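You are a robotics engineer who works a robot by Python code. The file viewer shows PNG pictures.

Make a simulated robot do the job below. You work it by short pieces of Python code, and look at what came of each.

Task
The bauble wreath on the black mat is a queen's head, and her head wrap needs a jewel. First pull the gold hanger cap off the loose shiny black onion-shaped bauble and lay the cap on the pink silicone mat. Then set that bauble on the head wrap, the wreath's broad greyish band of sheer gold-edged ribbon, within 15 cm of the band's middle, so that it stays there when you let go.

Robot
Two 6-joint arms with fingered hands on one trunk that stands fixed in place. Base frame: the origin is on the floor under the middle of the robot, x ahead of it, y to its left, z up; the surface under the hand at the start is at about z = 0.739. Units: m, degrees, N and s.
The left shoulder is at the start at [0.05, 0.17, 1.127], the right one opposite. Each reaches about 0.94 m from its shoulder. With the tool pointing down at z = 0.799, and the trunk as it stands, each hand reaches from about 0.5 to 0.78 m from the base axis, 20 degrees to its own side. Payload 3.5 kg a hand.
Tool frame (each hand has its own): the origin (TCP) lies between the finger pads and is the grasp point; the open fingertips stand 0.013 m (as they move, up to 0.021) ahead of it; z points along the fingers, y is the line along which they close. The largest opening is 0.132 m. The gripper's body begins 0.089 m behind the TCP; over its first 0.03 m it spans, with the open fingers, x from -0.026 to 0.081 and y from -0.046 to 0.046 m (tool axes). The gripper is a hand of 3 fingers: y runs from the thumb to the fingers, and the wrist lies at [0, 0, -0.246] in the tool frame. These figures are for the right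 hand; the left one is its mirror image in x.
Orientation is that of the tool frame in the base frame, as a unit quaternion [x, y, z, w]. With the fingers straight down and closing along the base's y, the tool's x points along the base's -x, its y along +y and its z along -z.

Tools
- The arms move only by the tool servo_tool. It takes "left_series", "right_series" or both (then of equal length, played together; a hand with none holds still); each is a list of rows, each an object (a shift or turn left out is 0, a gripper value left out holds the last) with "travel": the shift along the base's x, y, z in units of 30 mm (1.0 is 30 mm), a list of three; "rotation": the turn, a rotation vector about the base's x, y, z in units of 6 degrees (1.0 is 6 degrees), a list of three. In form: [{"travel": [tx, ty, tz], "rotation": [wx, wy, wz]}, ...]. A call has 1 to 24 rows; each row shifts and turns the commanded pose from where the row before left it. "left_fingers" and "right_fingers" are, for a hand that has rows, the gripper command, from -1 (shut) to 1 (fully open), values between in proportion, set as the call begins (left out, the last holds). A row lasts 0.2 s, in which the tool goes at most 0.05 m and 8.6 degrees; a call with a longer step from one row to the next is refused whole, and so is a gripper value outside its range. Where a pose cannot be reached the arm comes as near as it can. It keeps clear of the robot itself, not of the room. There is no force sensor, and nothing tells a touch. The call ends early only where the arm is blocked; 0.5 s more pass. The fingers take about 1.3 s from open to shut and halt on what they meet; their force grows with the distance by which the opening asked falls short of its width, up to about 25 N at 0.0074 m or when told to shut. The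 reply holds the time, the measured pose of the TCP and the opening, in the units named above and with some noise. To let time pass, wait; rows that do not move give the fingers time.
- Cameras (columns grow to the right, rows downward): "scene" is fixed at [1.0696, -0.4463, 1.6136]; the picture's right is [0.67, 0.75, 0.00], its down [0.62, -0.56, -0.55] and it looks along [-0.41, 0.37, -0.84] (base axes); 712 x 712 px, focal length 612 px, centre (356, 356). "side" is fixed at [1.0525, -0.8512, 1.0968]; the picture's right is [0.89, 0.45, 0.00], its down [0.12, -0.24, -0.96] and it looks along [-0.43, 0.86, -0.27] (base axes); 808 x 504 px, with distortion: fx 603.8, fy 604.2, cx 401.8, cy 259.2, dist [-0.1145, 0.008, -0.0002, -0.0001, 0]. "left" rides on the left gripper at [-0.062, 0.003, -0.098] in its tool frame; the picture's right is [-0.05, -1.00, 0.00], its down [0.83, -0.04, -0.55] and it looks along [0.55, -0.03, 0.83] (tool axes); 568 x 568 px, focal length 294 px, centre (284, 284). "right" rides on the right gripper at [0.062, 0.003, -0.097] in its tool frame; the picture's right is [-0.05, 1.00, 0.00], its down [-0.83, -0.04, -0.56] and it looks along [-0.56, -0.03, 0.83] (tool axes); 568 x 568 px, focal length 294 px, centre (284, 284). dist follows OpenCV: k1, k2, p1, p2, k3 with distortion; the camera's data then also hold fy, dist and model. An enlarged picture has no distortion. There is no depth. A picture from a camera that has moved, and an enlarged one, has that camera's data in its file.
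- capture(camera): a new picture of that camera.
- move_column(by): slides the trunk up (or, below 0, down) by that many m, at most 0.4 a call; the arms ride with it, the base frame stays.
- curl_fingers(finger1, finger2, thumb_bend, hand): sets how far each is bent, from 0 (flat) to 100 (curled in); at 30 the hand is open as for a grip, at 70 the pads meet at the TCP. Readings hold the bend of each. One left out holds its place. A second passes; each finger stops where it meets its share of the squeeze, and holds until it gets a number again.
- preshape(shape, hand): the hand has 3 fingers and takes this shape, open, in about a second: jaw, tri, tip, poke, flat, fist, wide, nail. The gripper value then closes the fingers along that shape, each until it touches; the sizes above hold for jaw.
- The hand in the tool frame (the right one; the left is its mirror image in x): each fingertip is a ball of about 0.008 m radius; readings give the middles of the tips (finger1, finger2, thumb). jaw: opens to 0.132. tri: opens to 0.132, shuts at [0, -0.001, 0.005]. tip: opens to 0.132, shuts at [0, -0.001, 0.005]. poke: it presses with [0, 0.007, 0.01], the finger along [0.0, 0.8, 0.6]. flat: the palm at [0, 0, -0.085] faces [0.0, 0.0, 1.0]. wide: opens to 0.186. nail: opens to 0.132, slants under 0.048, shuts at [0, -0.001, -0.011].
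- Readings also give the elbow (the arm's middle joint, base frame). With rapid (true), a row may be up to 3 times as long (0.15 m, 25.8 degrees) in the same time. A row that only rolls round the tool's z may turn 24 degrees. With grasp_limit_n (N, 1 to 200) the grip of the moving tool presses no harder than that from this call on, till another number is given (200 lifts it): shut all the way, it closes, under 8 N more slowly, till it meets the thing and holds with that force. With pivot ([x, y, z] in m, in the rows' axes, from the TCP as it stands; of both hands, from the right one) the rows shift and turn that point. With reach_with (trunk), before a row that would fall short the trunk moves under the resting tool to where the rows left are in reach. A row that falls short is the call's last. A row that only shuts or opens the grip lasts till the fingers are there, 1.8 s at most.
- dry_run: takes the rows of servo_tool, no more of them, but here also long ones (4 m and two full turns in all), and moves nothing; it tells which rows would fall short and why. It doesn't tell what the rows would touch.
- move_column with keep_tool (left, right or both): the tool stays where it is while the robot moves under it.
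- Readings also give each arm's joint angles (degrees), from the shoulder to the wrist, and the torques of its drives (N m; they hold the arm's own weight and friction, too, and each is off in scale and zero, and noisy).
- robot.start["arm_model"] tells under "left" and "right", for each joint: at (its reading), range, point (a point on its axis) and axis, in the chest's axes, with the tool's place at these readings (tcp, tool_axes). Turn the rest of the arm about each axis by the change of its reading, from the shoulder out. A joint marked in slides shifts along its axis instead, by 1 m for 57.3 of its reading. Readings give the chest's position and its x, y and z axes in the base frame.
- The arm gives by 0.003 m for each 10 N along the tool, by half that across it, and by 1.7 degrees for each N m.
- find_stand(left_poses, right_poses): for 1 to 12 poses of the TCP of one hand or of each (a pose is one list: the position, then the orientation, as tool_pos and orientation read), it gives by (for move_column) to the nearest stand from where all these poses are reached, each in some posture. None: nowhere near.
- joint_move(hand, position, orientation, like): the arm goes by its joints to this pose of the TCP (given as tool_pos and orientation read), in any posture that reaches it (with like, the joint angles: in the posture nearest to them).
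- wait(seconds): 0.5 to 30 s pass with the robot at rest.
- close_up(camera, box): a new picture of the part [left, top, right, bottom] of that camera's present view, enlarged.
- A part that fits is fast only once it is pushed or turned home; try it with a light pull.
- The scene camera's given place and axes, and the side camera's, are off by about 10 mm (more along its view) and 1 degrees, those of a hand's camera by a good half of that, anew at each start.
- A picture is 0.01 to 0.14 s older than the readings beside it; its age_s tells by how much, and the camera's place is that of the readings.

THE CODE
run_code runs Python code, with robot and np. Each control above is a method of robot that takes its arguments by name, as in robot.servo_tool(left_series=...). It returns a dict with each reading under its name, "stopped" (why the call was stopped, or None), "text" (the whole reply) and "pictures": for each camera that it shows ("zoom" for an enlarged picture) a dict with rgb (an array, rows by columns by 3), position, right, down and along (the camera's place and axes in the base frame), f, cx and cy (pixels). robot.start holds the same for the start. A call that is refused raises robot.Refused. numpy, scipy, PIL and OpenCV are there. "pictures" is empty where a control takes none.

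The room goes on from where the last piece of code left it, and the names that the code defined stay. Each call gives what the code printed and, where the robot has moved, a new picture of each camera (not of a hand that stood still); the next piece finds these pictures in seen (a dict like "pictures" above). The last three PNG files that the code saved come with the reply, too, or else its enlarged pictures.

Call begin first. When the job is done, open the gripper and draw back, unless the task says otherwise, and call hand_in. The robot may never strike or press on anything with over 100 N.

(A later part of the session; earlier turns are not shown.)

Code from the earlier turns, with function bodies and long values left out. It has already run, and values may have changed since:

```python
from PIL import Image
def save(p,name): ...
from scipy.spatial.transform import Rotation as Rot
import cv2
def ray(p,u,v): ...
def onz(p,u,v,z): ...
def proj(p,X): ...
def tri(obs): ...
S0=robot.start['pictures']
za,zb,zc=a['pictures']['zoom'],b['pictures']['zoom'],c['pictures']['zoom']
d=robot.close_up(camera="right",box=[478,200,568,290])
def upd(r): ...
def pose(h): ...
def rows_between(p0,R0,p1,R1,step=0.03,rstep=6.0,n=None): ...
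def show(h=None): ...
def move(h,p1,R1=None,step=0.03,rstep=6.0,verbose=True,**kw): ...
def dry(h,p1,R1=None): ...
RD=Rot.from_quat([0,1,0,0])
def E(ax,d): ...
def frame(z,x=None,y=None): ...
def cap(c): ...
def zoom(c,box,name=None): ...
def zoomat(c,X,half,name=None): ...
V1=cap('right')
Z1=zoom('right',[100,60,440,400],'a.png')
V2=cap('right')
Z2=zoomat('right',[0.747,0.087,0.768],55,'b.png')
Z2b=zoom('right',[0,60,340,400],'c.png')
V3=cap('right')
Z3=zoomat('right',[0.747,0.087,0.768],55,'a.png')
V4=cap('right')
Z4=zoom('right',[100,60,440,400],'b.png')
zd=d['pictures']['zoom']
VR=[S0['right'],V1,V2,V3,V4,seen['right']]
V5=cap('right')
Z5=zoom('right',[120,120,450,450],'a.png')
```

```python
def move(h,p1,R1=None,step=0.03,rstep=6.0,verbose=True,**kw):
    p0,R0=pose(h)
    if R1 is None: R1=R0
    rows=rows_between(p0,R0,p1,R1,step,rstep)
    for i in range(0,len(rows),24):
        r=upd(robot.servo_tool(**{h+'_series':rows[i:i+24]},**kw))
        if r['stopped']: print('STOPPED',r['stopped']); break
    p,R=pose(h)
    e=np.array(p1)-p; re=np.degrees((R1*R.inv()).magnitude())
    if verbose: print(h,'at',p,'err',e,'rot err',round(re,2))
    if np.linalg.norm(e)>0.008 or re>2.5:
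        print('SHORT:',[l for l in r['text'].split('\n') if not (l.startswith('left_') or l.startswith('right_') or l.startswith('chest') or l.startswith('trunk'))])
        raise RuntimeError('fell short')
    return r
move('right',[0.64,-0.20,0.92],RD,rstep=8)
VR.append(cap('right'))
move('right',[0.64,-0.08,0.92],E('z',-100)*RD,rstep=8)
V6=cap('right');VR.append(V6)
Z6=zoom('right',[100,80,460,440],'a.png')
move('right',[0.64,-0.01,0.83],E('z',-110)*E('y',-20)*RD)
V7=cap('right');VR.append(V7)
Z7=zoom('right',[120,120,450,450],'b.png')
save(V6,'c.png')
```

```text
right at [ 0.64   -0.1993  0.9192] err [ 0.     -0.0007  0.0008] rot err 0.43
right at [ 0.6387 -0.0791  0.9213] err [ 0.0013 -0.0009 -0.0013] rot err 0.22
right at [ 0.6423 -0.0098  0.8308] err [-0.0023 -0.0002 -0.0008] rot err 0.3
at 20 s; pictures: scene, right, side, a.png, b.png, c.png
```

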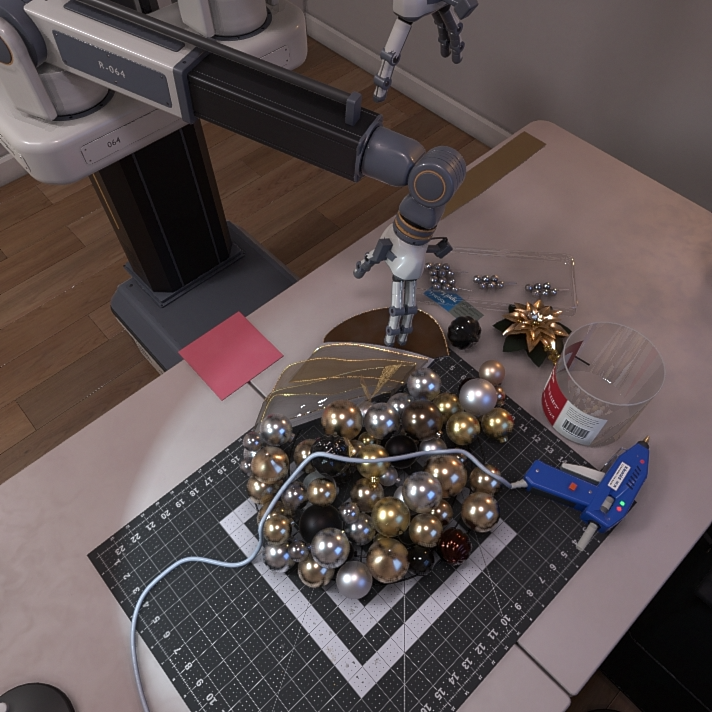

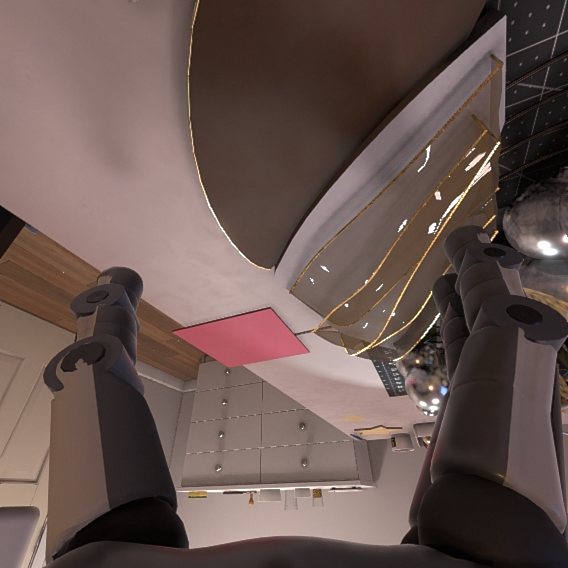

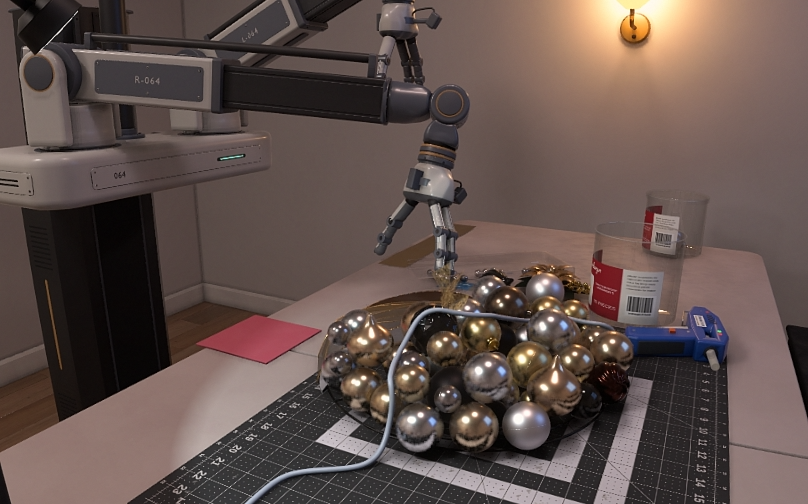

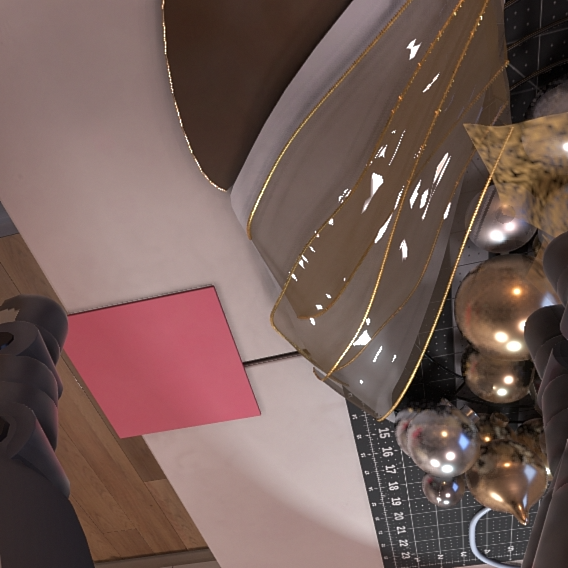

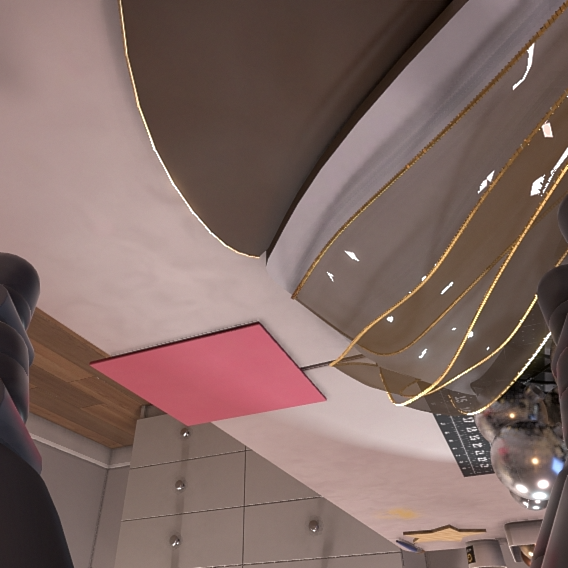

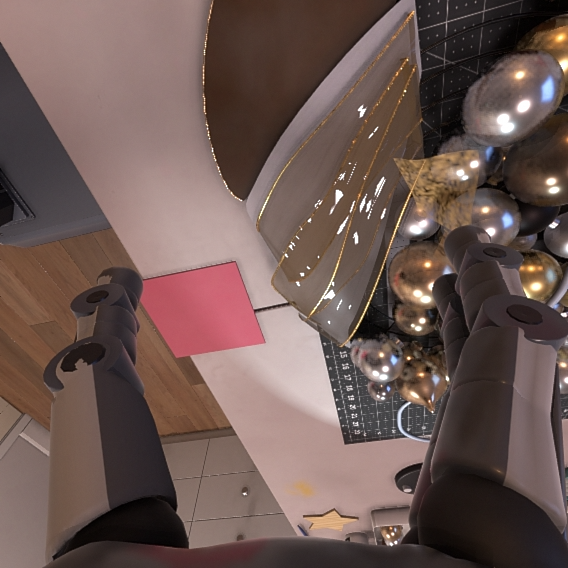

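```python
move('right',[0.62,-0.12,0.92],E('z',-100)*RD)
from scipy.optimize import least_squares
Sr,Sc=S0['right'],S0['scene']; V45=VR[5]
obs={
'pk1':[('r',Sr,382,98),('r',V1,250,82),('r',V2,38,93),('r',Z4,196,236),('r',V45,239,141),('r',Z5,487,255),('r',Z6,215,287),('r',Z7,260,323),('r',Z1,251,38),('r',Z2b,65,55),('s',zb,129,227)],
'pk2':[('r',Sr,264,105),('r',V1,97,92),('r',V45,81,150),('r',Z5,442,58),('r',Z6,260,414),('r',Z7,326,399),('s',Sc,221,399),('r',zc,42,43)],
'pk3':[('r',Z7,90,363),('s',Sc,238,312)],
'pk4':[('r',V5,541,84),('r',Z6,121,437),('r',Z7,191,424),('s',Sc,178,352)],
'fc':[('r',Z2,109,282),('r',Z3,101,244),('r',zd,190,292),('s',za,259,478),('r',Z2b,500,371)],
'g1':[('r',zc,294,95),('r',Z1,323,121),('r',Z2b,152,140),('r',Z4,307,329),('r',Z5,447,323),('r',Z6,250,238),('r',Z7,293,296),('s',zb,215,219)],
'g2':[('r',zc,194,127),('r',Z1,204,162),('r',Z2b,46,180),('r',Z4,152,362),('r',Z5,396,256),('r',Z6,299,317),('s',zb,146,303)],
'bc':[('r',Z1,543,352),('r',Z2b,457,370),('r',V7,506,15),('s',za,172,502)],
'g1f':[('r',Z1,533,355),('r',Z2b,438,373),('r',Z4,540,474),('r',V7,501,63),('s',za,135,499),('r',V6,413,12)],
'tip':[('r',Z2,278,494),('r',Z3,277,490),('r',zd,411,485),('s',za,430,389)],
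'mc':[('r',Sr,51,186),('s',Sc,87,554),('r',Z7,464,476),('r',V6,344,444)],
'ctr':[('r',Z2,319,305),('r',Z3,314,305),('s',za,352,341),('r',Z5,343,538)],
'loop':[('r',Z2,352,116),('r',Z3,357,102),('r',zd,499,122)],
'leaf':[('r',Z2,414,478),('r',Z3,443,399),('r',zd,404,497),('s',za,519,301)],
}
def corr(p,c):
    M=np.stack([p['right'],p['down'],p['along']],1)
    U,_,Vt=np.linalg.svd(M);M=U@Vt
    M2=M@Rot.from_rotvec(c[3:6]).as_matrix()
    q=dict(p);q['position']=np.array(p['position'])+M@c[:3];q['right'],q['down'],q['along']=M2.T
    return q
def BA(obs,cams,CAL):
    names=list(obs)
    X0=np.array([tri([(p,u,v) for _,p,u,v in obs[n]])[0] for n in names])
    def res(x):
        C={k:x[6*i:6*i+6] for i,k in enumerate(cams)};X=x[6*len(cams):].reshape(-1,3);out=[]
        for n,XX in zip(names,X):
            for k,p,u,v in obs[n]:
                q=corr(p,C[k]);o,dd=ray(q,u,v);w=XX-o;dist=np.linalg.norm(w)
                sig=np.hypot(0.0005,dist/p['f']*1.0)
                out+=list(np.cross(dd,w)/sig)
        for k in cams:
            s=(0.01,0.017) if k in 'sd' else (0.005,0.01)
            out+=list(C[k][:3]/s[0])+list(C[k][3:]/s[1])
        return np.array(out)
    sol=least_squares(res,np.r_[np.zeros(6*len(cams)),X0.ravel()],loss='soft_l1')
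    for i,k in enumerate(cams): CAL[k]=sol.x[6*i:6*i+6]; print(k,CAL[k][:3],np.degrees(CAL[k][3:]))
    P={}
    for n,XX in zip(names,sol.x[6*len(cams):].reshape(-1,3)):
        P[n]=XX;print(n,XX,tri([(corr(p,CAL[k]),u,v) for k,p,u,v in obs[n]])[1])
    return P
CAL={}
P=BA(obs,['r','s'],CAL)
```

```text
right at [ 0.6183 -0.1205  0.9184] err [0.0017 0.0005 0.0016] rot err 0.21
r [ 0.0001 -0.0061 -0.0085] [-0.9035 -0.6163  0.0791]
s [ 0.0013  0.0042 -0.0067] [-0.1129  0.1652  0.876 ]
pk1 [ 0.5651 -0.1559  0.7388] [0.0024, 0.0006, 0.0005, 0.0005, 0.001, 0.0007, 0.0017, 0.0014, 0.0003, 0.0011, 0.0009]
pk2 [ 0.5637 -0.2851  0.7406] [0.0002, 0.0005, 0.0005, 0.0015, 0.0001, 0.0004, 0.0015, 0.0002]
pk3 [ 0.4349 -0.1562  0.74  ] [0.0004, 0.0004]
pk4 [ 0.4367 -0.2848  0.7416] [0.0006, 0.0013, 0.001, 0.0003]
fc [0.7583 0.0495 0.7454] [0.0004, 0.0015, 0.0013, 0.0011, 0.0007]
g1 [ 0.6021 -0.1214  0.7516] [0.0011, 0.0003, 0.0007, 0.0013, 0.0007, 0.0005, 0.0009, 0.0001]
g2 [ 0.6187 -0.1862  0.7515] [0.0016, 0.0004, 0.0008, 0.0005, 0.0012, 0.0014, 0.0006]
bc [0.7504 0.0212 0.7518] [0.0005, 0.0005, 0.0005, 0.0003]
g1f [0.7462 0.0093 0.7614] [0.0005, 0.0007, 0.0004, 0.0001, 0.0004, 0.0006]
tip [0.7856 0.0822 0.7863] [0.0005, 0.001, 0.001, 0.0007]
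mc [ 0.6377 -0.5713  0.7421] [0.0005, 0.0007, 0.0002, 0.0011]
ctr [0.753  0.0909 0.7664] [0.0017, 0.0015, 0.0008, 0.0016]
loop [0.7183 0.0995 0.7479] [0.0008, 0.0006, 0.0009]
leaf [0.7891 0.113  0.7787] [0.0025, 0.0077, 0.0178, 0.0172]
at 22 s; pictures: scene, right, side
```

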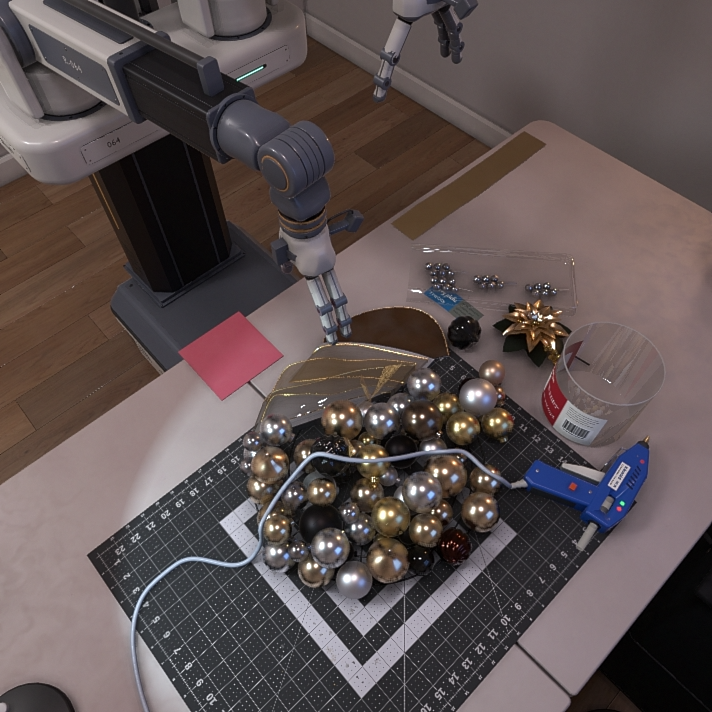

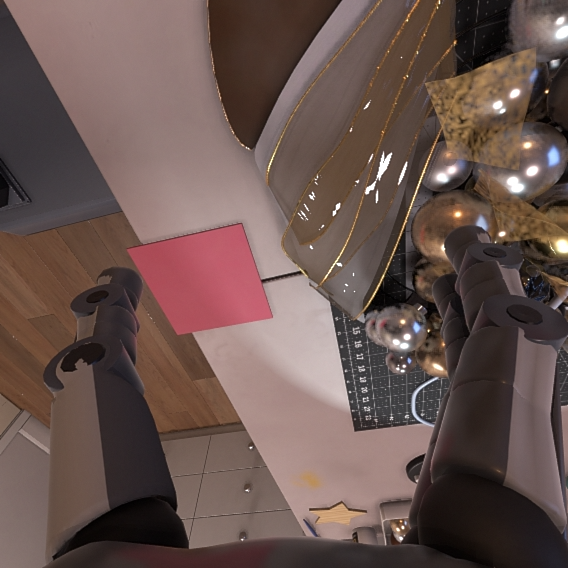

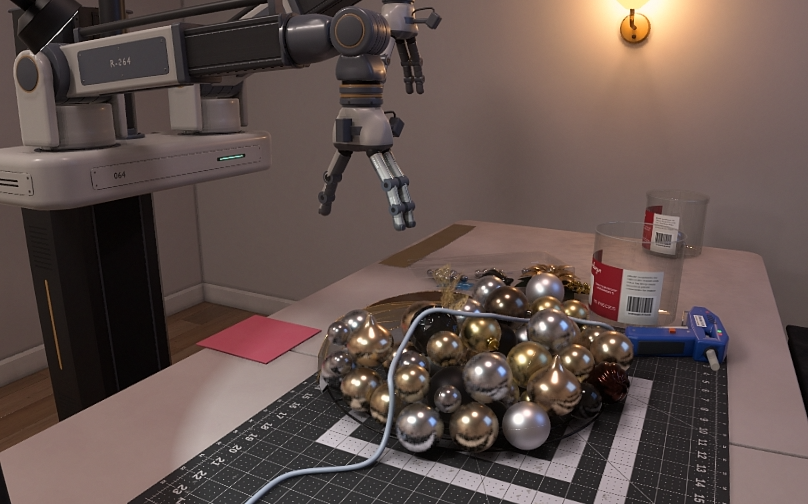

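```python
obs.pop('leaf');obs.pop('ctr')
P=BA(obs,['r','s'],CAL)
from scipy import ndimage as ndi
def projN(p,X):
    X=np.asarray(X)-p['position'];w=X@p['along']
    return p['cx']+p['f']*(X@p['right'])/w,p['cy']+p['f']*(X@p['down'])/w
def gold(p):
    im=np.asarray(p['rgb']).astype(float); g=(im[...,0]+im[...,1])/2-im[...,2]
    g=ndi.gaussian_filter(g,0.8); g=g-ndi.median_filter(g,13)
    return ndi.gaussian_filter(np.clip(g/10,0,1),1.2)
views=[('r',Z1),('r',Z5),('r',Z6),('r',Z2b),('r',zc),('s',zb),('r',V45),('r',seen['right']),('r',V7)]
xs=np.arange(0.58,0.78,0.001);ys=np.arange(-0.33,0.04,0.001);zs=np.arange(0.742,0.81,0.001)
G=np.stack(np.meshgrid(xs,ys,zs,indexing='ij'),-1).reshape(-1,3)
acc=np.zeros(len(G))
for k,p in views:
    q=corr(p,CAL[k]);u,v=projN(q,G);acc+=ndi.map_coordinates(gold(p),[v-0.5,u-0.5],order=1,cval=0.15)
acc=acc.reshape(len(xs),len(ys),len(zs))/len(views)
m=acc.max(2);zz=zs[acc.argmax(2)]
try:
    import matplotlib; matplotlib.use('Agg'); import matplotlib.pyplot as plt; print('mpl')
except Exception as ex: print(ex)
col=cv2.applyColorMap(np.clip((zz-0.74)/0.06*255,0,255).astype(np.uint8),cv2.COLORMAP_JET)[...,::-1]
img=(col*np.clip((m-0.3)/0.2,0,1)[...,None]).astype(np.uint8)
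img=cv2.resize(img,None,fx=3,fy=3,interpolation=cv2.INTER_NEAREST)
for y in np.arange(-0.30,0.03,0.03):
    j=int(round((y+0.33)/0.001)); line=m[:,j]
    pk=[i for i in range(2,len(xs)-2) if line[i]>0.42 and line[i]==line[i-2:i+3].max()]
    print(round(y,2),[(round(xs[i],3),round(zz[i,j],3),round(line[i],2)) for i in pk])
    for i in pk: cv2.putText(img,'%d'%round((zz[i,j]-0.739)*1000),(j*3,i*3),cv2.FONT_HERSHEY_SIMPLEX,0.45,(255,255,255),1)
Image.fromarray(img).save('a.png')
```

```text
r [ 0.0002 -0.0053 -0.0084] [-0.7771 -0.6335  0.1704]
s [-0.0011  0.0033 -0.0057] [-0.1342  0.2844  0.7142]
pk1 [ 0.5651 -0.1558  0.7391] [0.0025, 0.0006, 0.0006, 0.0004, 0.001, 0.0009, 0.0017, 0.0013, 0.0004, 0.0012, 0.0011]
pk2 [ 0.5636 -0.2848  0.7407] [0.0002, 0.0004, 0.0005, 0.0015, 0.0001, 0.0002, 0.0013, 0.0002]
pk3 [ 0.4347 -0.1562  0.7398] [0.0005, 0.0005]
pk4 [ 0.4366 -0.2843  0.7414] [0.0003, 0.0013, 0.001, 0.0003]
fc [0.7579 0.0493 0.7461] [0.0004, 0.0012, 0.0008, 0.0006, 0.0007]
g1 [ 0.6022 -0.1214  0.752 ] [0.0012, 0.0004, 0.0008, 0.0013, 0.001, 0.0006, 0.001, 0.0002]
g2 [ 0.6187 -0.1861  0.7518] [0.0016, 0.0003, 0.001, 0.0005, 0.0014, 0.0014, 0.0006]
bc [0.75   0.0211 0.7529] [0.0009, 0.0005, 0.0004, 0.0005]
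g1f [0.7459 0.009  0.7622] [0.0005, 0.001, 0.0006, 0.0002, 0.0006, 0.0007]
tip [0.7851 0.0819 0.7871] [0.0005, 0.0007, 0.0006, 0.0003]
mc [ 0.6373 -0.571   0.7416] [0.0001, 0.0013, 0.0002, 0.0012]
loop [0.7186 0.0994 0.7479] [0.0007, 0.0006, 0.0007]
No module named 'matplotlib'
-0.3 [(np.float64(0.659), np.float64(0.749), np.float64(0.49))]
-0.27 [(np.float64(0.661), np.float64(0.784), np.float64(0.49)), (np.float64(0.67), np.float64(0.775), np.float64(0.66))]
-0.24 [(np.float64(0.62), np.float64(0.753), np.float64(0.68)), (np.float64(0.633), np.float64(0.763), np.float64(0.54)), (np.float64(0.684), np.float64(0.782), np.float64(0.73))]
-0.21 [(np.float64(0.611), np.float64(0.753), np.float64(0.73)), (np.float64(0.638), np.float64(0.784), np.float64(0.78)), (np.float64(0.65), np.float64(0.78), np.float64(0.57)), (np.float64(0.697), np.float64(0.783), np.float64(0.91))]
-0.18 [(np.float64(0.603), np.float64(0.765), np.float64(0.87)), (np.float64(0.632), np.float64(0.764), np.float64(0.77)), (np.float64(0.639), np.float64(0.761), np.float64(0.45)), (np.float64(0.658), np.float64(0.789), np.float64(0.73)), (np.float64(0.667), np.float64(0.77), np.float64(0.42)), (np.float64(0.678), np.float64(0.783), np.float64(0.69)), (np.float64(0.698), np.float64(0.808), np.float64(0.45)), (np.float64(0.71), np.float64(0.782), np.float64(0.77)), (np.float64(0.745), np.float64(0.81), np.float64(0.57))]
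-0.15 [(np.float64(0.617), np.float64(0.776), np.float64(0.68)), (np.float64(0.66), np.float64(0.774), np.float64(0.71)), (np.float64(0.673), np.float64(0.79), np.float64(0.83)), (np.float64(0.702), np.float64(0.782), np.float64(0.68)), (np.float64(0.72), np.float64(0.783), np.float64(0.67)), (np.float64(0.729), np.float64(0.763), np.float64(0.46))]
-0.12 [(np.float64(0.603), np.float64(0.753), np.float64(0.93)), (np.float64(0.632), np.float64(0.807), np.float64(0.46)), (np.float64(0.64), np.float64(0.78), np.float64(0.67)), (np.float64(0.669), np.float64(0.809), np.float64(0.49)), (np.float64(0.686), np.float64(0.788), np.float64(0.8)), (np.float64(0.715), np.float64(0.75), np.float64(0.45)), (np.float64(0.723), np.float64(0.799), np.float64(0.47)), (np.float64(0.734), np.float64(0.779), np.float64(0.65))]
-0.09 [(np.float64(0.594), np.float64(0.746), np.float64(0.76)), (np.float64(0.62), np.float64(0.766), np.float64(0.85)), (np.float64(0.667), np.float64(0.805), np.float64(0.42)), (np.float64(0.674), np.float64(0.78), np.float64(0.64)), (np.float64(0.694), np.float64(0.804), np.float64(0.52)), (np.float64(0.7), np.float64(0.785), np.float64(0.76)), (np.float64(0.708), np.float64(0.767), np.float64(0.43)), (np.float64(0.712), np.float64(0.772), np.float64(0.51)), (np.float64(0.733), np.float64(0.79), np.float64(0.62)), (np.float64(0.739), np.float64(0.803), np.float64(0.64)), (np.float64(0.75), np.float64(0.774), np.float64(0.52))]
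-0.06 [(np.float64(0.583), np.float64(0.745), np.float64(0.44)), (np.float64(0.649), np.float64(0.769), np.float64(0.87)), (np.float64(0.689), np.float64(0.803), np.float64(0.47)), (np.float64(0.697), np.float64(0.776), np.float64(0.78)), (np.float64(0.719), np.float64(0.779), np.float64(0.79)), (np.float64(0.746), np.float64(0.767), np.float64(0.55))]
-0.03 [(np.float64(0.694), np.float64(0.767), np.float64(0.82)), (np.float64(0.717), np.float64(0.799), np.float64(0.42)), (np.float64(0.725), np.float64(0.772), np.float64(0.64)), (np.float64(0.738), np.float64(0.775), np.float64(0.56)), (np.float64(0.747), np.float64(0.752), np.float64(0.43))]
-0.0 [(np.float64(0.735), np.float64(0.764), np.float64(0.63))]
at 22 s; pictures: a.png
```

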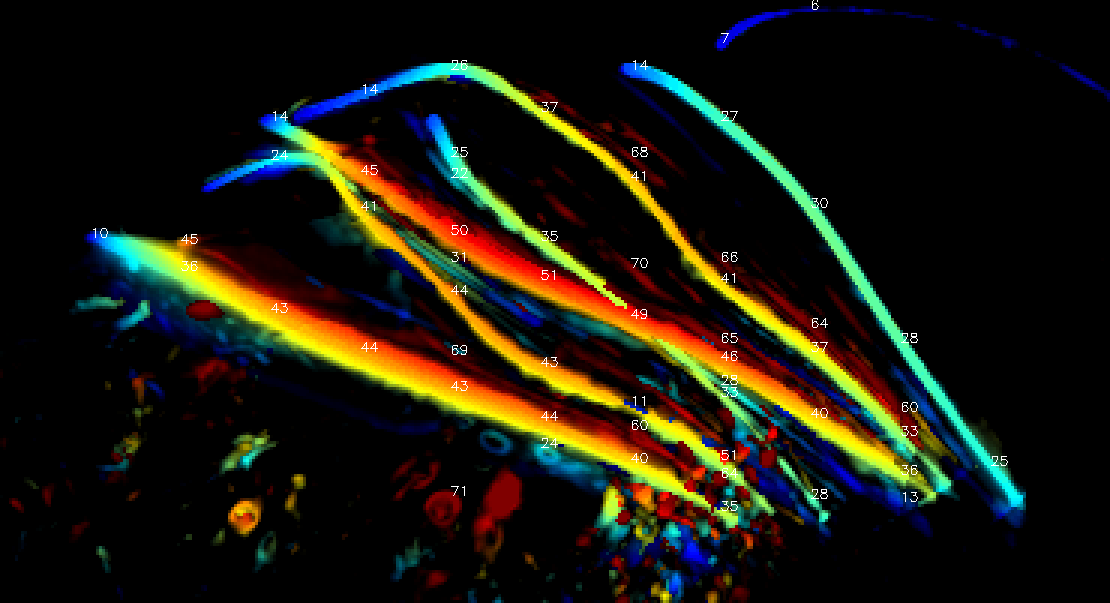

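```python
move('right',[0.56,-0.28,0.93],RD,rstep=8)
def grip(h,val,n=1,**kw):
    return upd(robot.servo_tool(**{h+'_series':[{'travel':[0,0,0],'rotation':[0,0,0]}]*n,h+'_fingers':val},**kw))
ims=[]
for sh in ['jaw','tri','tip','nail']:
    upd(robot.preshape(shape=sh,hand='right'))
    row=[]
    for val in [-0.55,-0.78]:
        r=grip('right',val)
        print(sh,val,r['right_opening'],r['right_bend'],r['right_fingertips'])
        if val==-0.78:
            row.append(cv2.resize(zoom('right',[164,170,404,410])['rgb'],(380,380)))
            u,v=proj(S0['side'],pose('right')[0]+[0,0,0.04]); row.append(cv2.resize(zoom('side',[u-55,v-55,u+55,v+55])['rgb'],(380,380)))
    ims.append(np.vstack(row))
Image.fromarray(np.hstack(ims)).save('a.png')
```

```text
right at [ 0.5612 -0.28    0.9305] err [-0.0012  0.     -0.0005] rot err 0.28
jaw -0.55 0.0303 [62.0, 62.0, 61.0] [[0.0123, 0.0225, 0.0049], [-0.0115, 0.0215, 0.0053], [-0.0001, -0.023, 0.004]]
jaw -0.78 0.0164 [66.0, 66.0, 65.0] [[0.0123, 0.0157, 0.0053], [-0.0127, 0.0149, 0.0053], [-0.0003, -0.0162, 0.0046]]
tri -0.55 0.0298 [64.0, 64.0, 61.0] [[0.0126, 0.0197, 0.0047], [-0.0123, 0.0192, 0.0047], [-0.0005, -0.0218, 0.0028]]
tri -0.78 0.0154 [66.0, 66.0, 65.0] [[0.0121, 0.0148, 0.0054], [-0.0123, 0.0143, 0.0053], [-0.0002, -0.0156, 0.0037]]
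tip -0.55 0.0299 [62.0, 62.0, 61.0] [[0.0122, 0.0207, 0.0049], [-0.0126, 0.0208, 0.0045], [0.0006, -0.0228, 0.0044]]
tip -0.78 0.0125 [66.0, 66.0, 66.0] [[0.0122, 0.0143, 0.0046], [-0.0127, 0.0138, 0.0043], [0.0007, -0.0148, 0.0044]]
nail -0.55 0.0313 [66.0, 66.0, 50.0] [[0.0117, 0.0236, -0.0106], [-0.0116, 0.0235, -0.011], [0.0001, -0.0244, -0.0123]]
nail -0.78 0.0143 [72.0, 72.0, 55.0] [[0.0115, 0.0128, -0.0105], [-0.0118, 0.0135, -0.0108], [0.0002, -0.016, -0.0131]]
at 43 s; pictures: scene, right, side, a.png
```

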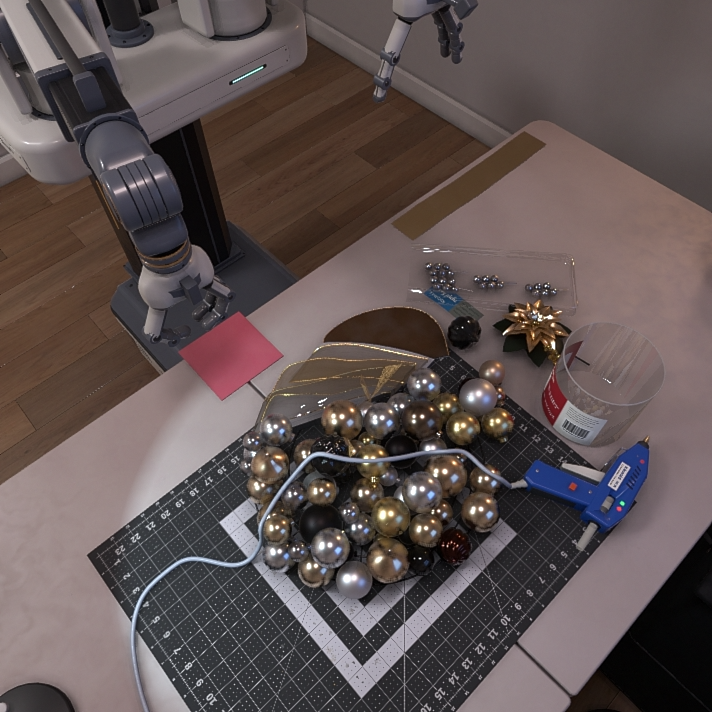

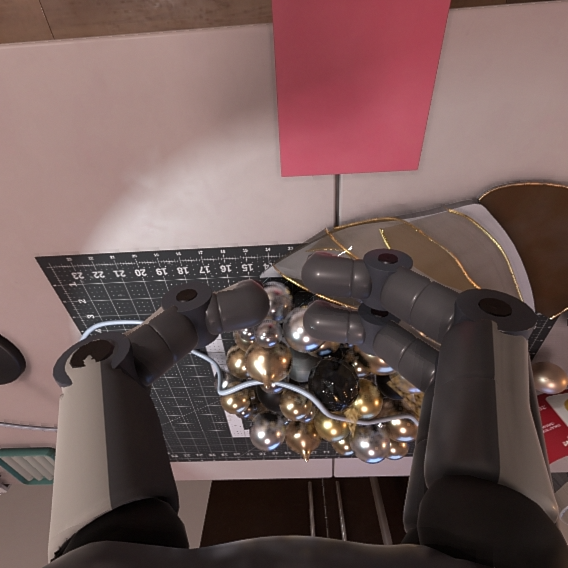

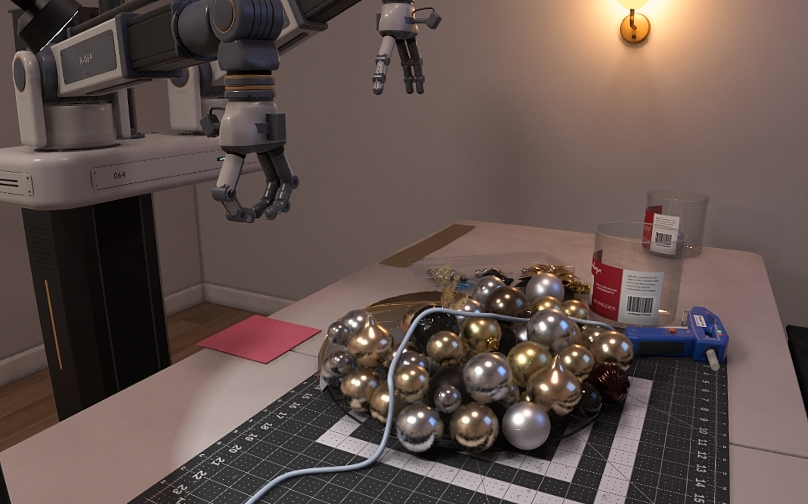

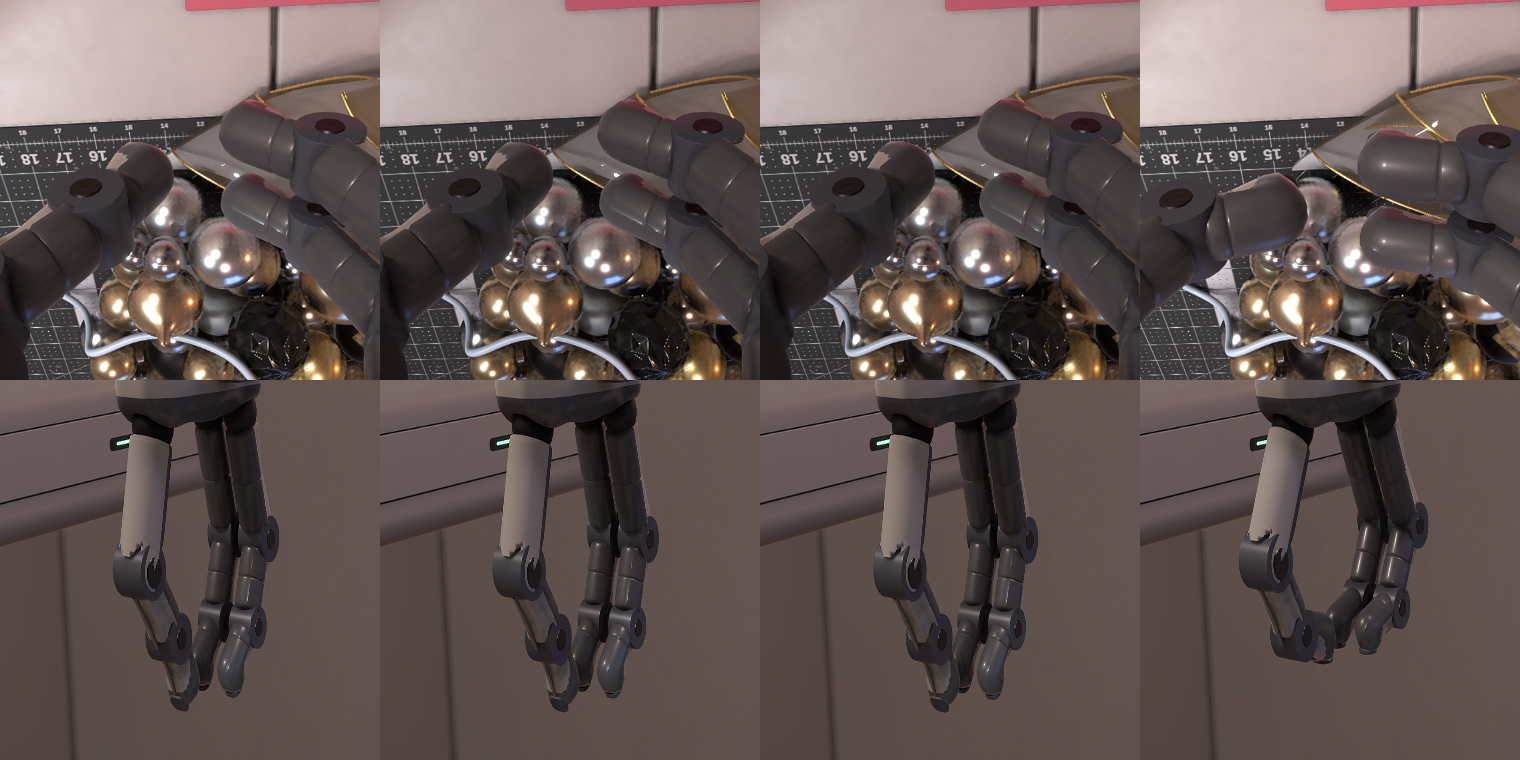

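```python
upd(robot.preshape(shape='jaw',hand='right'))
VL=[S0['left']]
move('left',[0.60,0.15,0.98],E('z',-95)*RD,rstep=8)
VL.append(cap('left')); save(VL[-1],'a.png')
move('left',[0.64,0.10,0.92],E('z',-190)*RD,rstep=8)
VL.append(cap('left')); save(VL[-1],'b.png')
ax=P['tip']-P['loop'];ax/=np.linalg.norm(ax);print(ax)
RG=frame(np.array([0,0,-1.])-ax*(ax@[0,0,-1.]),x=ax);print(RG.as_matrix())
C0=np.array([0.7508,0.091,0.7665])
move('left',C0-RG.apply([0,0,0.09]),RG)
show('left')
VL.append(cap('left'))
ZL3=zoomat('left',C0,70,'c.png')
```

```text
left at [0.6005 0.1486 0.9814] err [-0.0005  0.0014 -0.0014] rot err 0.38
left at [0.6392 0.1006 0.9212] err [ 0.0008 -0.0006 -0.0012] rot err 0.16
[ 0.8403 -0.2218  0.4947]
[[ 0.8403 -0.2552  0.4783]
 [-0.2218 -0.9669 -0.1262]
 [ 0.4947  0.     -0.8691]]
left at [0.7081 0.1028 0.843 ] err [-0.0003 -0.0004  0.0017] rot err 0.3
left pos [0.7081, 0.1028, 0.843] q [0.958, -0.125, 0.256, 0.032] open 0.1319 j [-3.8, 82.7, 0.0, 7.1, 6.7, -53.4, -103.6] tq [-0.66, 15.83, 0.27, -3.38, 0.0, 0.39, 0.07]
at 52 s; pictures: scene, right, left, side, a.png, b.png, c.png
```

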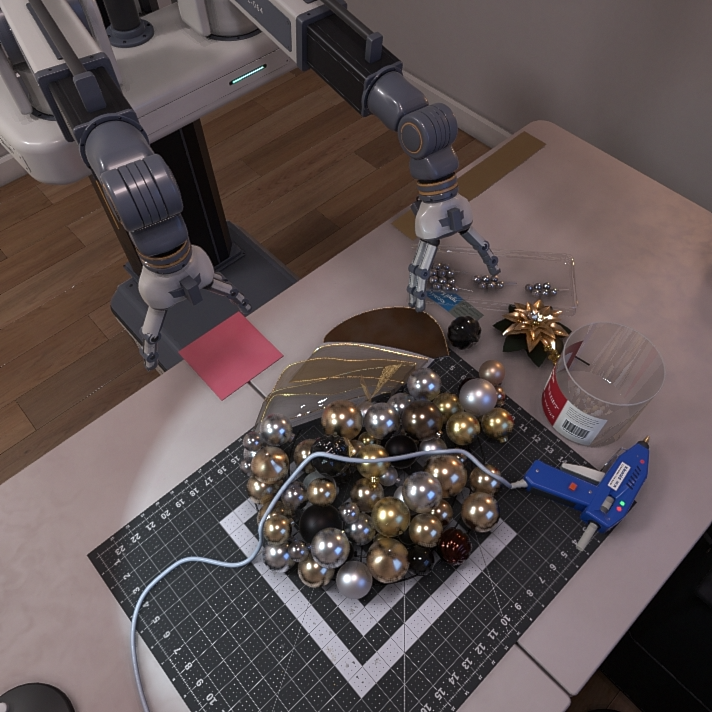

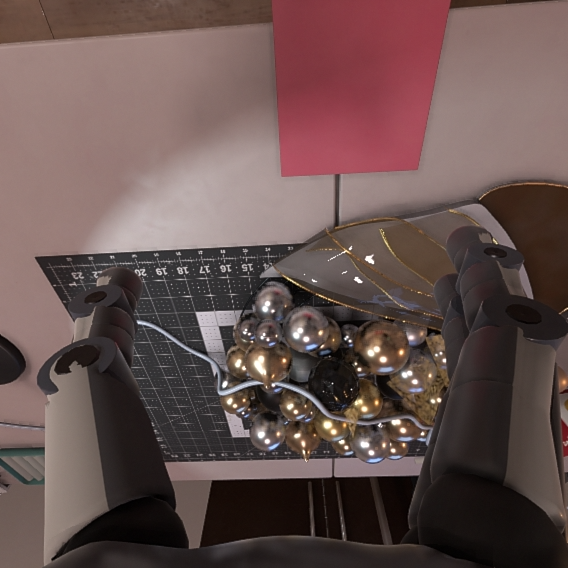

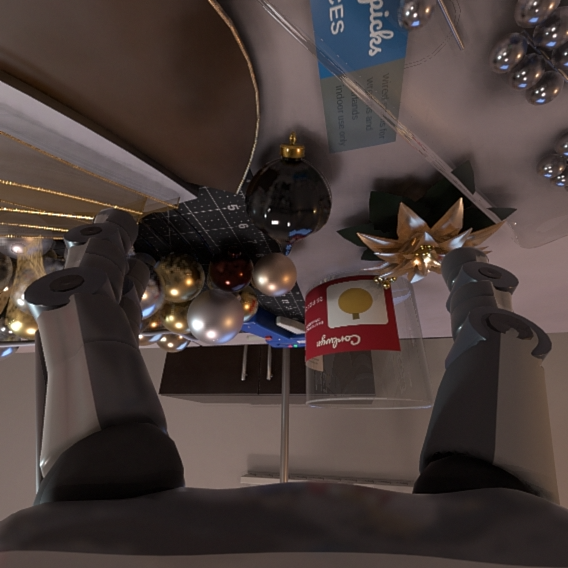

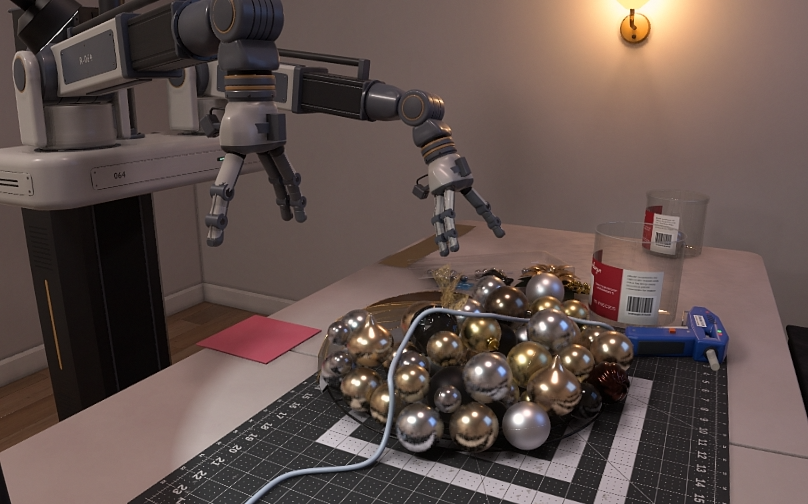

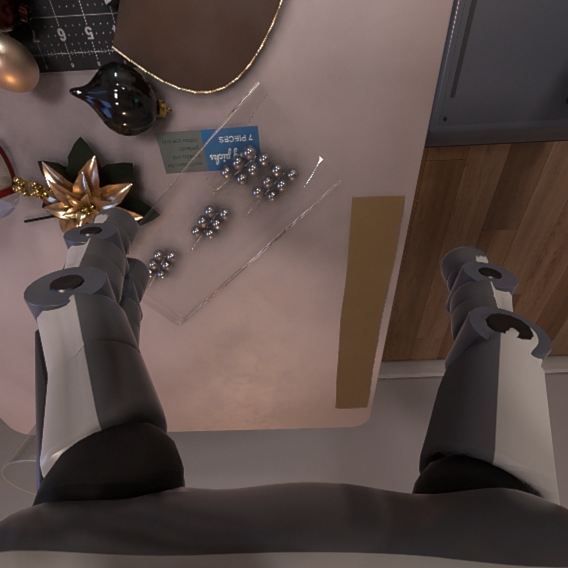

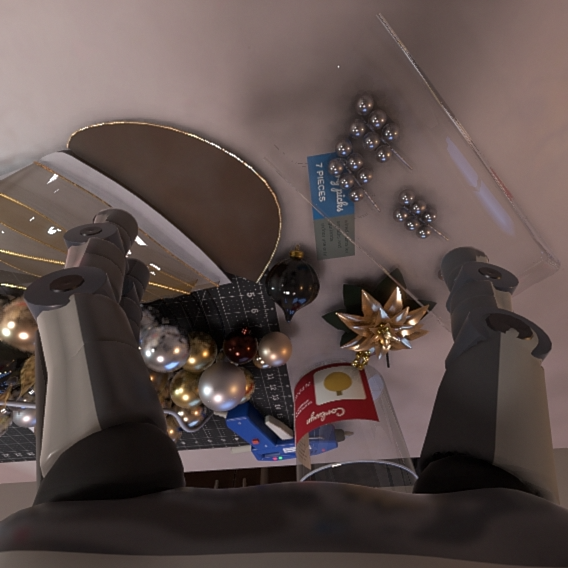

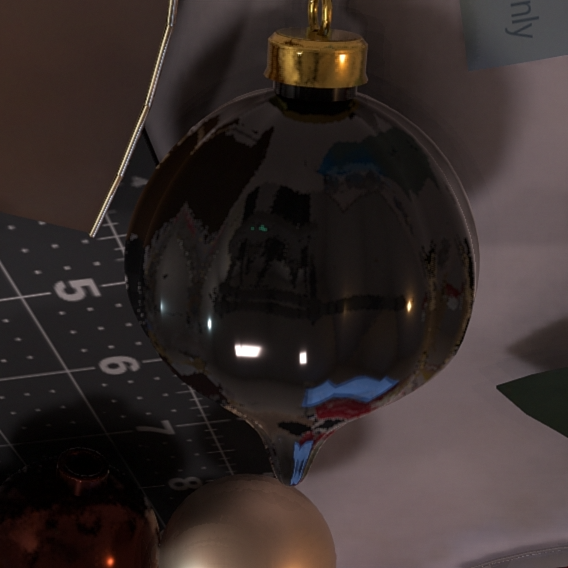

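```python
obs['pk1'].append(('l',VL[0],538,113));obs['pk3'].append(('l',VL[0],497,206))
obs['fc']+=[('l',VL[1],112,48),('l',VL[2],257,283),('l',ZL3,93,237)]
obs['tip']+=[('l',VL[1],72,91),('l',VL[2],289,318),('l',ZL3,296,479)]
obs['loop']+=[('l',ZL3,320,12),('l',VL[1],168,110)]
obs['bc']+=[('l',VL[2],231,283),('l',VL[3],197,196)]
obs['g1f']+=[('l',VL[2],217,286),('l',VL[3],177,206)]
obs['lc1']=[('r',Z2,437,184),('r',Z3,459,147),('l',ZL3,474,68),('l',VL[1],160,132),('l',VL[2],316,258),('l',VL[3],330,151)]
obs['lc2']=[('s',za,470,239),('l',VL[1],165,174),('l',VL[2],355,255),('l',VL[3],395,141),('r',V2,400,262)]
P=BA(obs,['r','s','l'],CAL)
def cr(p,k): return corr(p,CAL[k])
ax=P['tip']-P['loop'];L=np.linalg.norm(ax);ax/=L;print(ax,L)
# draw candidate equator circles
ims=[]
for k,p in [('r',Z2),('l',ZL3),('s',za)]:
    q=cr(p,k);im=np.ascontiguousarray(np.clip(np.asarray(p['rgb']).astype(float)**0.7*5.2,0,255).astype(np.uint8))
    Rb=frame(ax,x=[0,0,1])
    for s,rad in [(0.038,0.0285),(0.004,0.0077),(0.0095,0.0077)]:
        t=np.linspace(0,2*np.pi,60);pts=P['loop']+Rb.apply(np.c_[rad*np.cos(t),rad*np.sin(t),np.full(60,s)])
        u,v=projN(q,pts);cv2.polylines(im,[np.c_[u,v].astype(np.int32)],True,(0,255,0),1)
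    ims.append(cv2.resize(im,(568,568)))
Image.fromarray(np.hstack(ims)).save('a.png')
print(P['loop']+0.038*ax)
print('leaf',tri([(cr(Z2,'r'),414,478),(cr(Z3,'r'),443,399),(cr(ZL3,'l'),497,385),(cr(za,'s'),519,301)]))
```

```text
r [-0.0001 -0.0059 -0.0079] [-0.8107 -0.593   0.1423]
s [ 0.0031  0.0003 -0.004 ] [-0.3156  0.0462  0.6576]
l [-0.0033  0.0041 -0.0084] [-0.3742 -0.2956  0.0816]
pk1 [ 0.5651 -0.1559  0.7385] [0.0025, 0.0005, 0.0006, 0.0002, 0.0009, 0.0009, 0.0017, 0.0014, 0.0003, 0.0012, 0.0011, 0.0009]
pk2 [ 0.5637 -0.2849  0.74  ] [0.0002, 0.0004, 0.0003, 0.0015, 0.0001, 0.0003, 0.0013, 0.0002]
pk3 [ 0.4348 -0.1567  0.7392] [0.001, 0.0006, 0.0008]
pk4 [ 0.4367 -0.2846  0.7408] [0.0003, 0.0013, 0.001, 0.0003]
fc [0.7574 0.049  0.7463] [0.0006, 0.0008, 0.001, 0.0009, 0.001, 0.0006, 0.0003, 0.0011]
g1 [ 0.6021 -0.1214  0.7513] [0.0012, 0.0003, 0.0008, 0.0013, 0.0009, 0.0005, 0.0009, 0.0002]
g2 [ 0.6187 -0.1861  0.7513] [0.0016, 0.0004, 0.0009, 0.0005, 0.0014, 0.0014, 0.0007]
bc [0.7496 0.0211 0.7522] [0.001, 0.0007, 0.0003, 0.0006, 0.0004, 0.001]
g1f [0.7456 0.0089 0.7619] [0.0005, 0.0012, 0.0008, 0.0005, 0.0005, 0.0004, 0.0006, 0.0004]
tip [0.7847 0.0819 0.7866] [0.0008, 0.0013, 0.0005, 0.0007, 0.001, 0.0031, 0.001]
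mc [ 0.6376 -0.5708  0.7412] [0.0003, 0.0014, 0.0002, 0.0013]
loop [0.7183 0.0993 0.7479] [0.0007, 0.0004, 0.0009, 0.0005, 0.0004]
lc1 [0.7377 0.1198 0.7424] [0.0021, 0.0008, 0.0015, 0.0015, 0.0011, 0.0011]
lc2 [0.7401 0.1617 0.7394] [0.0004, 0.001, 0.001, 0.0009, 0.0006]
[ 0.8424 -0.2201  0.4919] 0.07879797702874275
[0.7503 0.0909 0.7666]
leaf (array([0.781 , 0.1178, 0.7781]), [0.0091, 0.0071, 0.0044, 0.0091])
at 52 s; pictures: a.png
```

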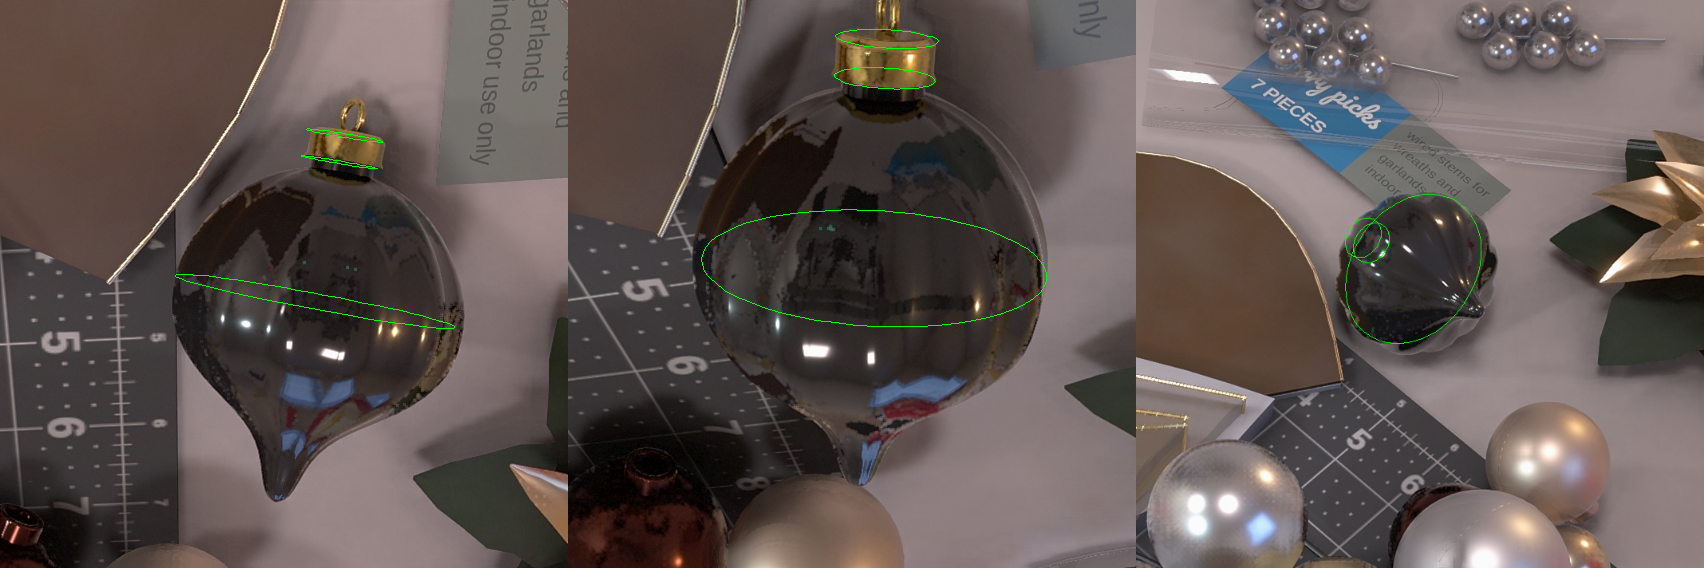

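```python
for z in [0.745,0.76,0.775]:
    print(z,[onz(cr(VL[1],'l'),*s,z)[:2] for s in [(258,84),(150,205)]],[onz(cr(VL[3],'l'),*s,z)[:2] for s in [(262,0),(440,160)]],[onz(cr(za,'s'),*s,z)[:2] for s in [(20,90),(600,165)]])
C0=P['loop']+0.040*ax
RG=frame(np.array([0,0,-1.])-ax*(ax@[0,0,-1.]),x=ax)
r=grip('left',0.17)
print(r['left_opening'],r['left_fingertips'])
move('left',C0-RG.apply([0,0,0.04]),RG,step=0.015)
print([C0+RG.apply(t) for t in r['left_fingertips']])
zoomat('scene',C0,60,'a.png');
```

```text
0.745 [array([0.6274, 0.0821]), array([0.7661, 0.1953])] [array([0.6542, 0.0985]), array([0.7551, 0.1897])] [array([0.6108, 0.0998]), array([0.7504, 0.2083])]
0.76 [array([0.6263, 0.0822]), array([0.759 , 0.1904])] [array([0.6491, 0.1009]), array([0.7405, 0.1835])] [array([0.6187, 0.0904]), array([0.7559, 0.1971])]
0.775 [array([0.6252, 0.0824]), array([0.7518, 0.1856])] [array([0.644 , 0.1033]), array([0.7259, 0.1773])] [array([0.6267, 0.081 ]), array([0.7615, 0.1858])]
0.0756 [[-0.0113, 0.0439, 0.0046], [0.012, 0.0455, 0.0051], [-0.0001, -0.0467, 0.0037]]
left at [0.7325 0.0944 0.8033] err [ 0.0004  0.001  -0.0009] rot err 0.42
[array([0.7335, 0.0499, 0.758 ]), array([0.753 , 0.0432, 0.769 ]), array([0.7655, 0.1352, 0.7643])]
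at 55 s; pictures: scene, left, side, a.png
```

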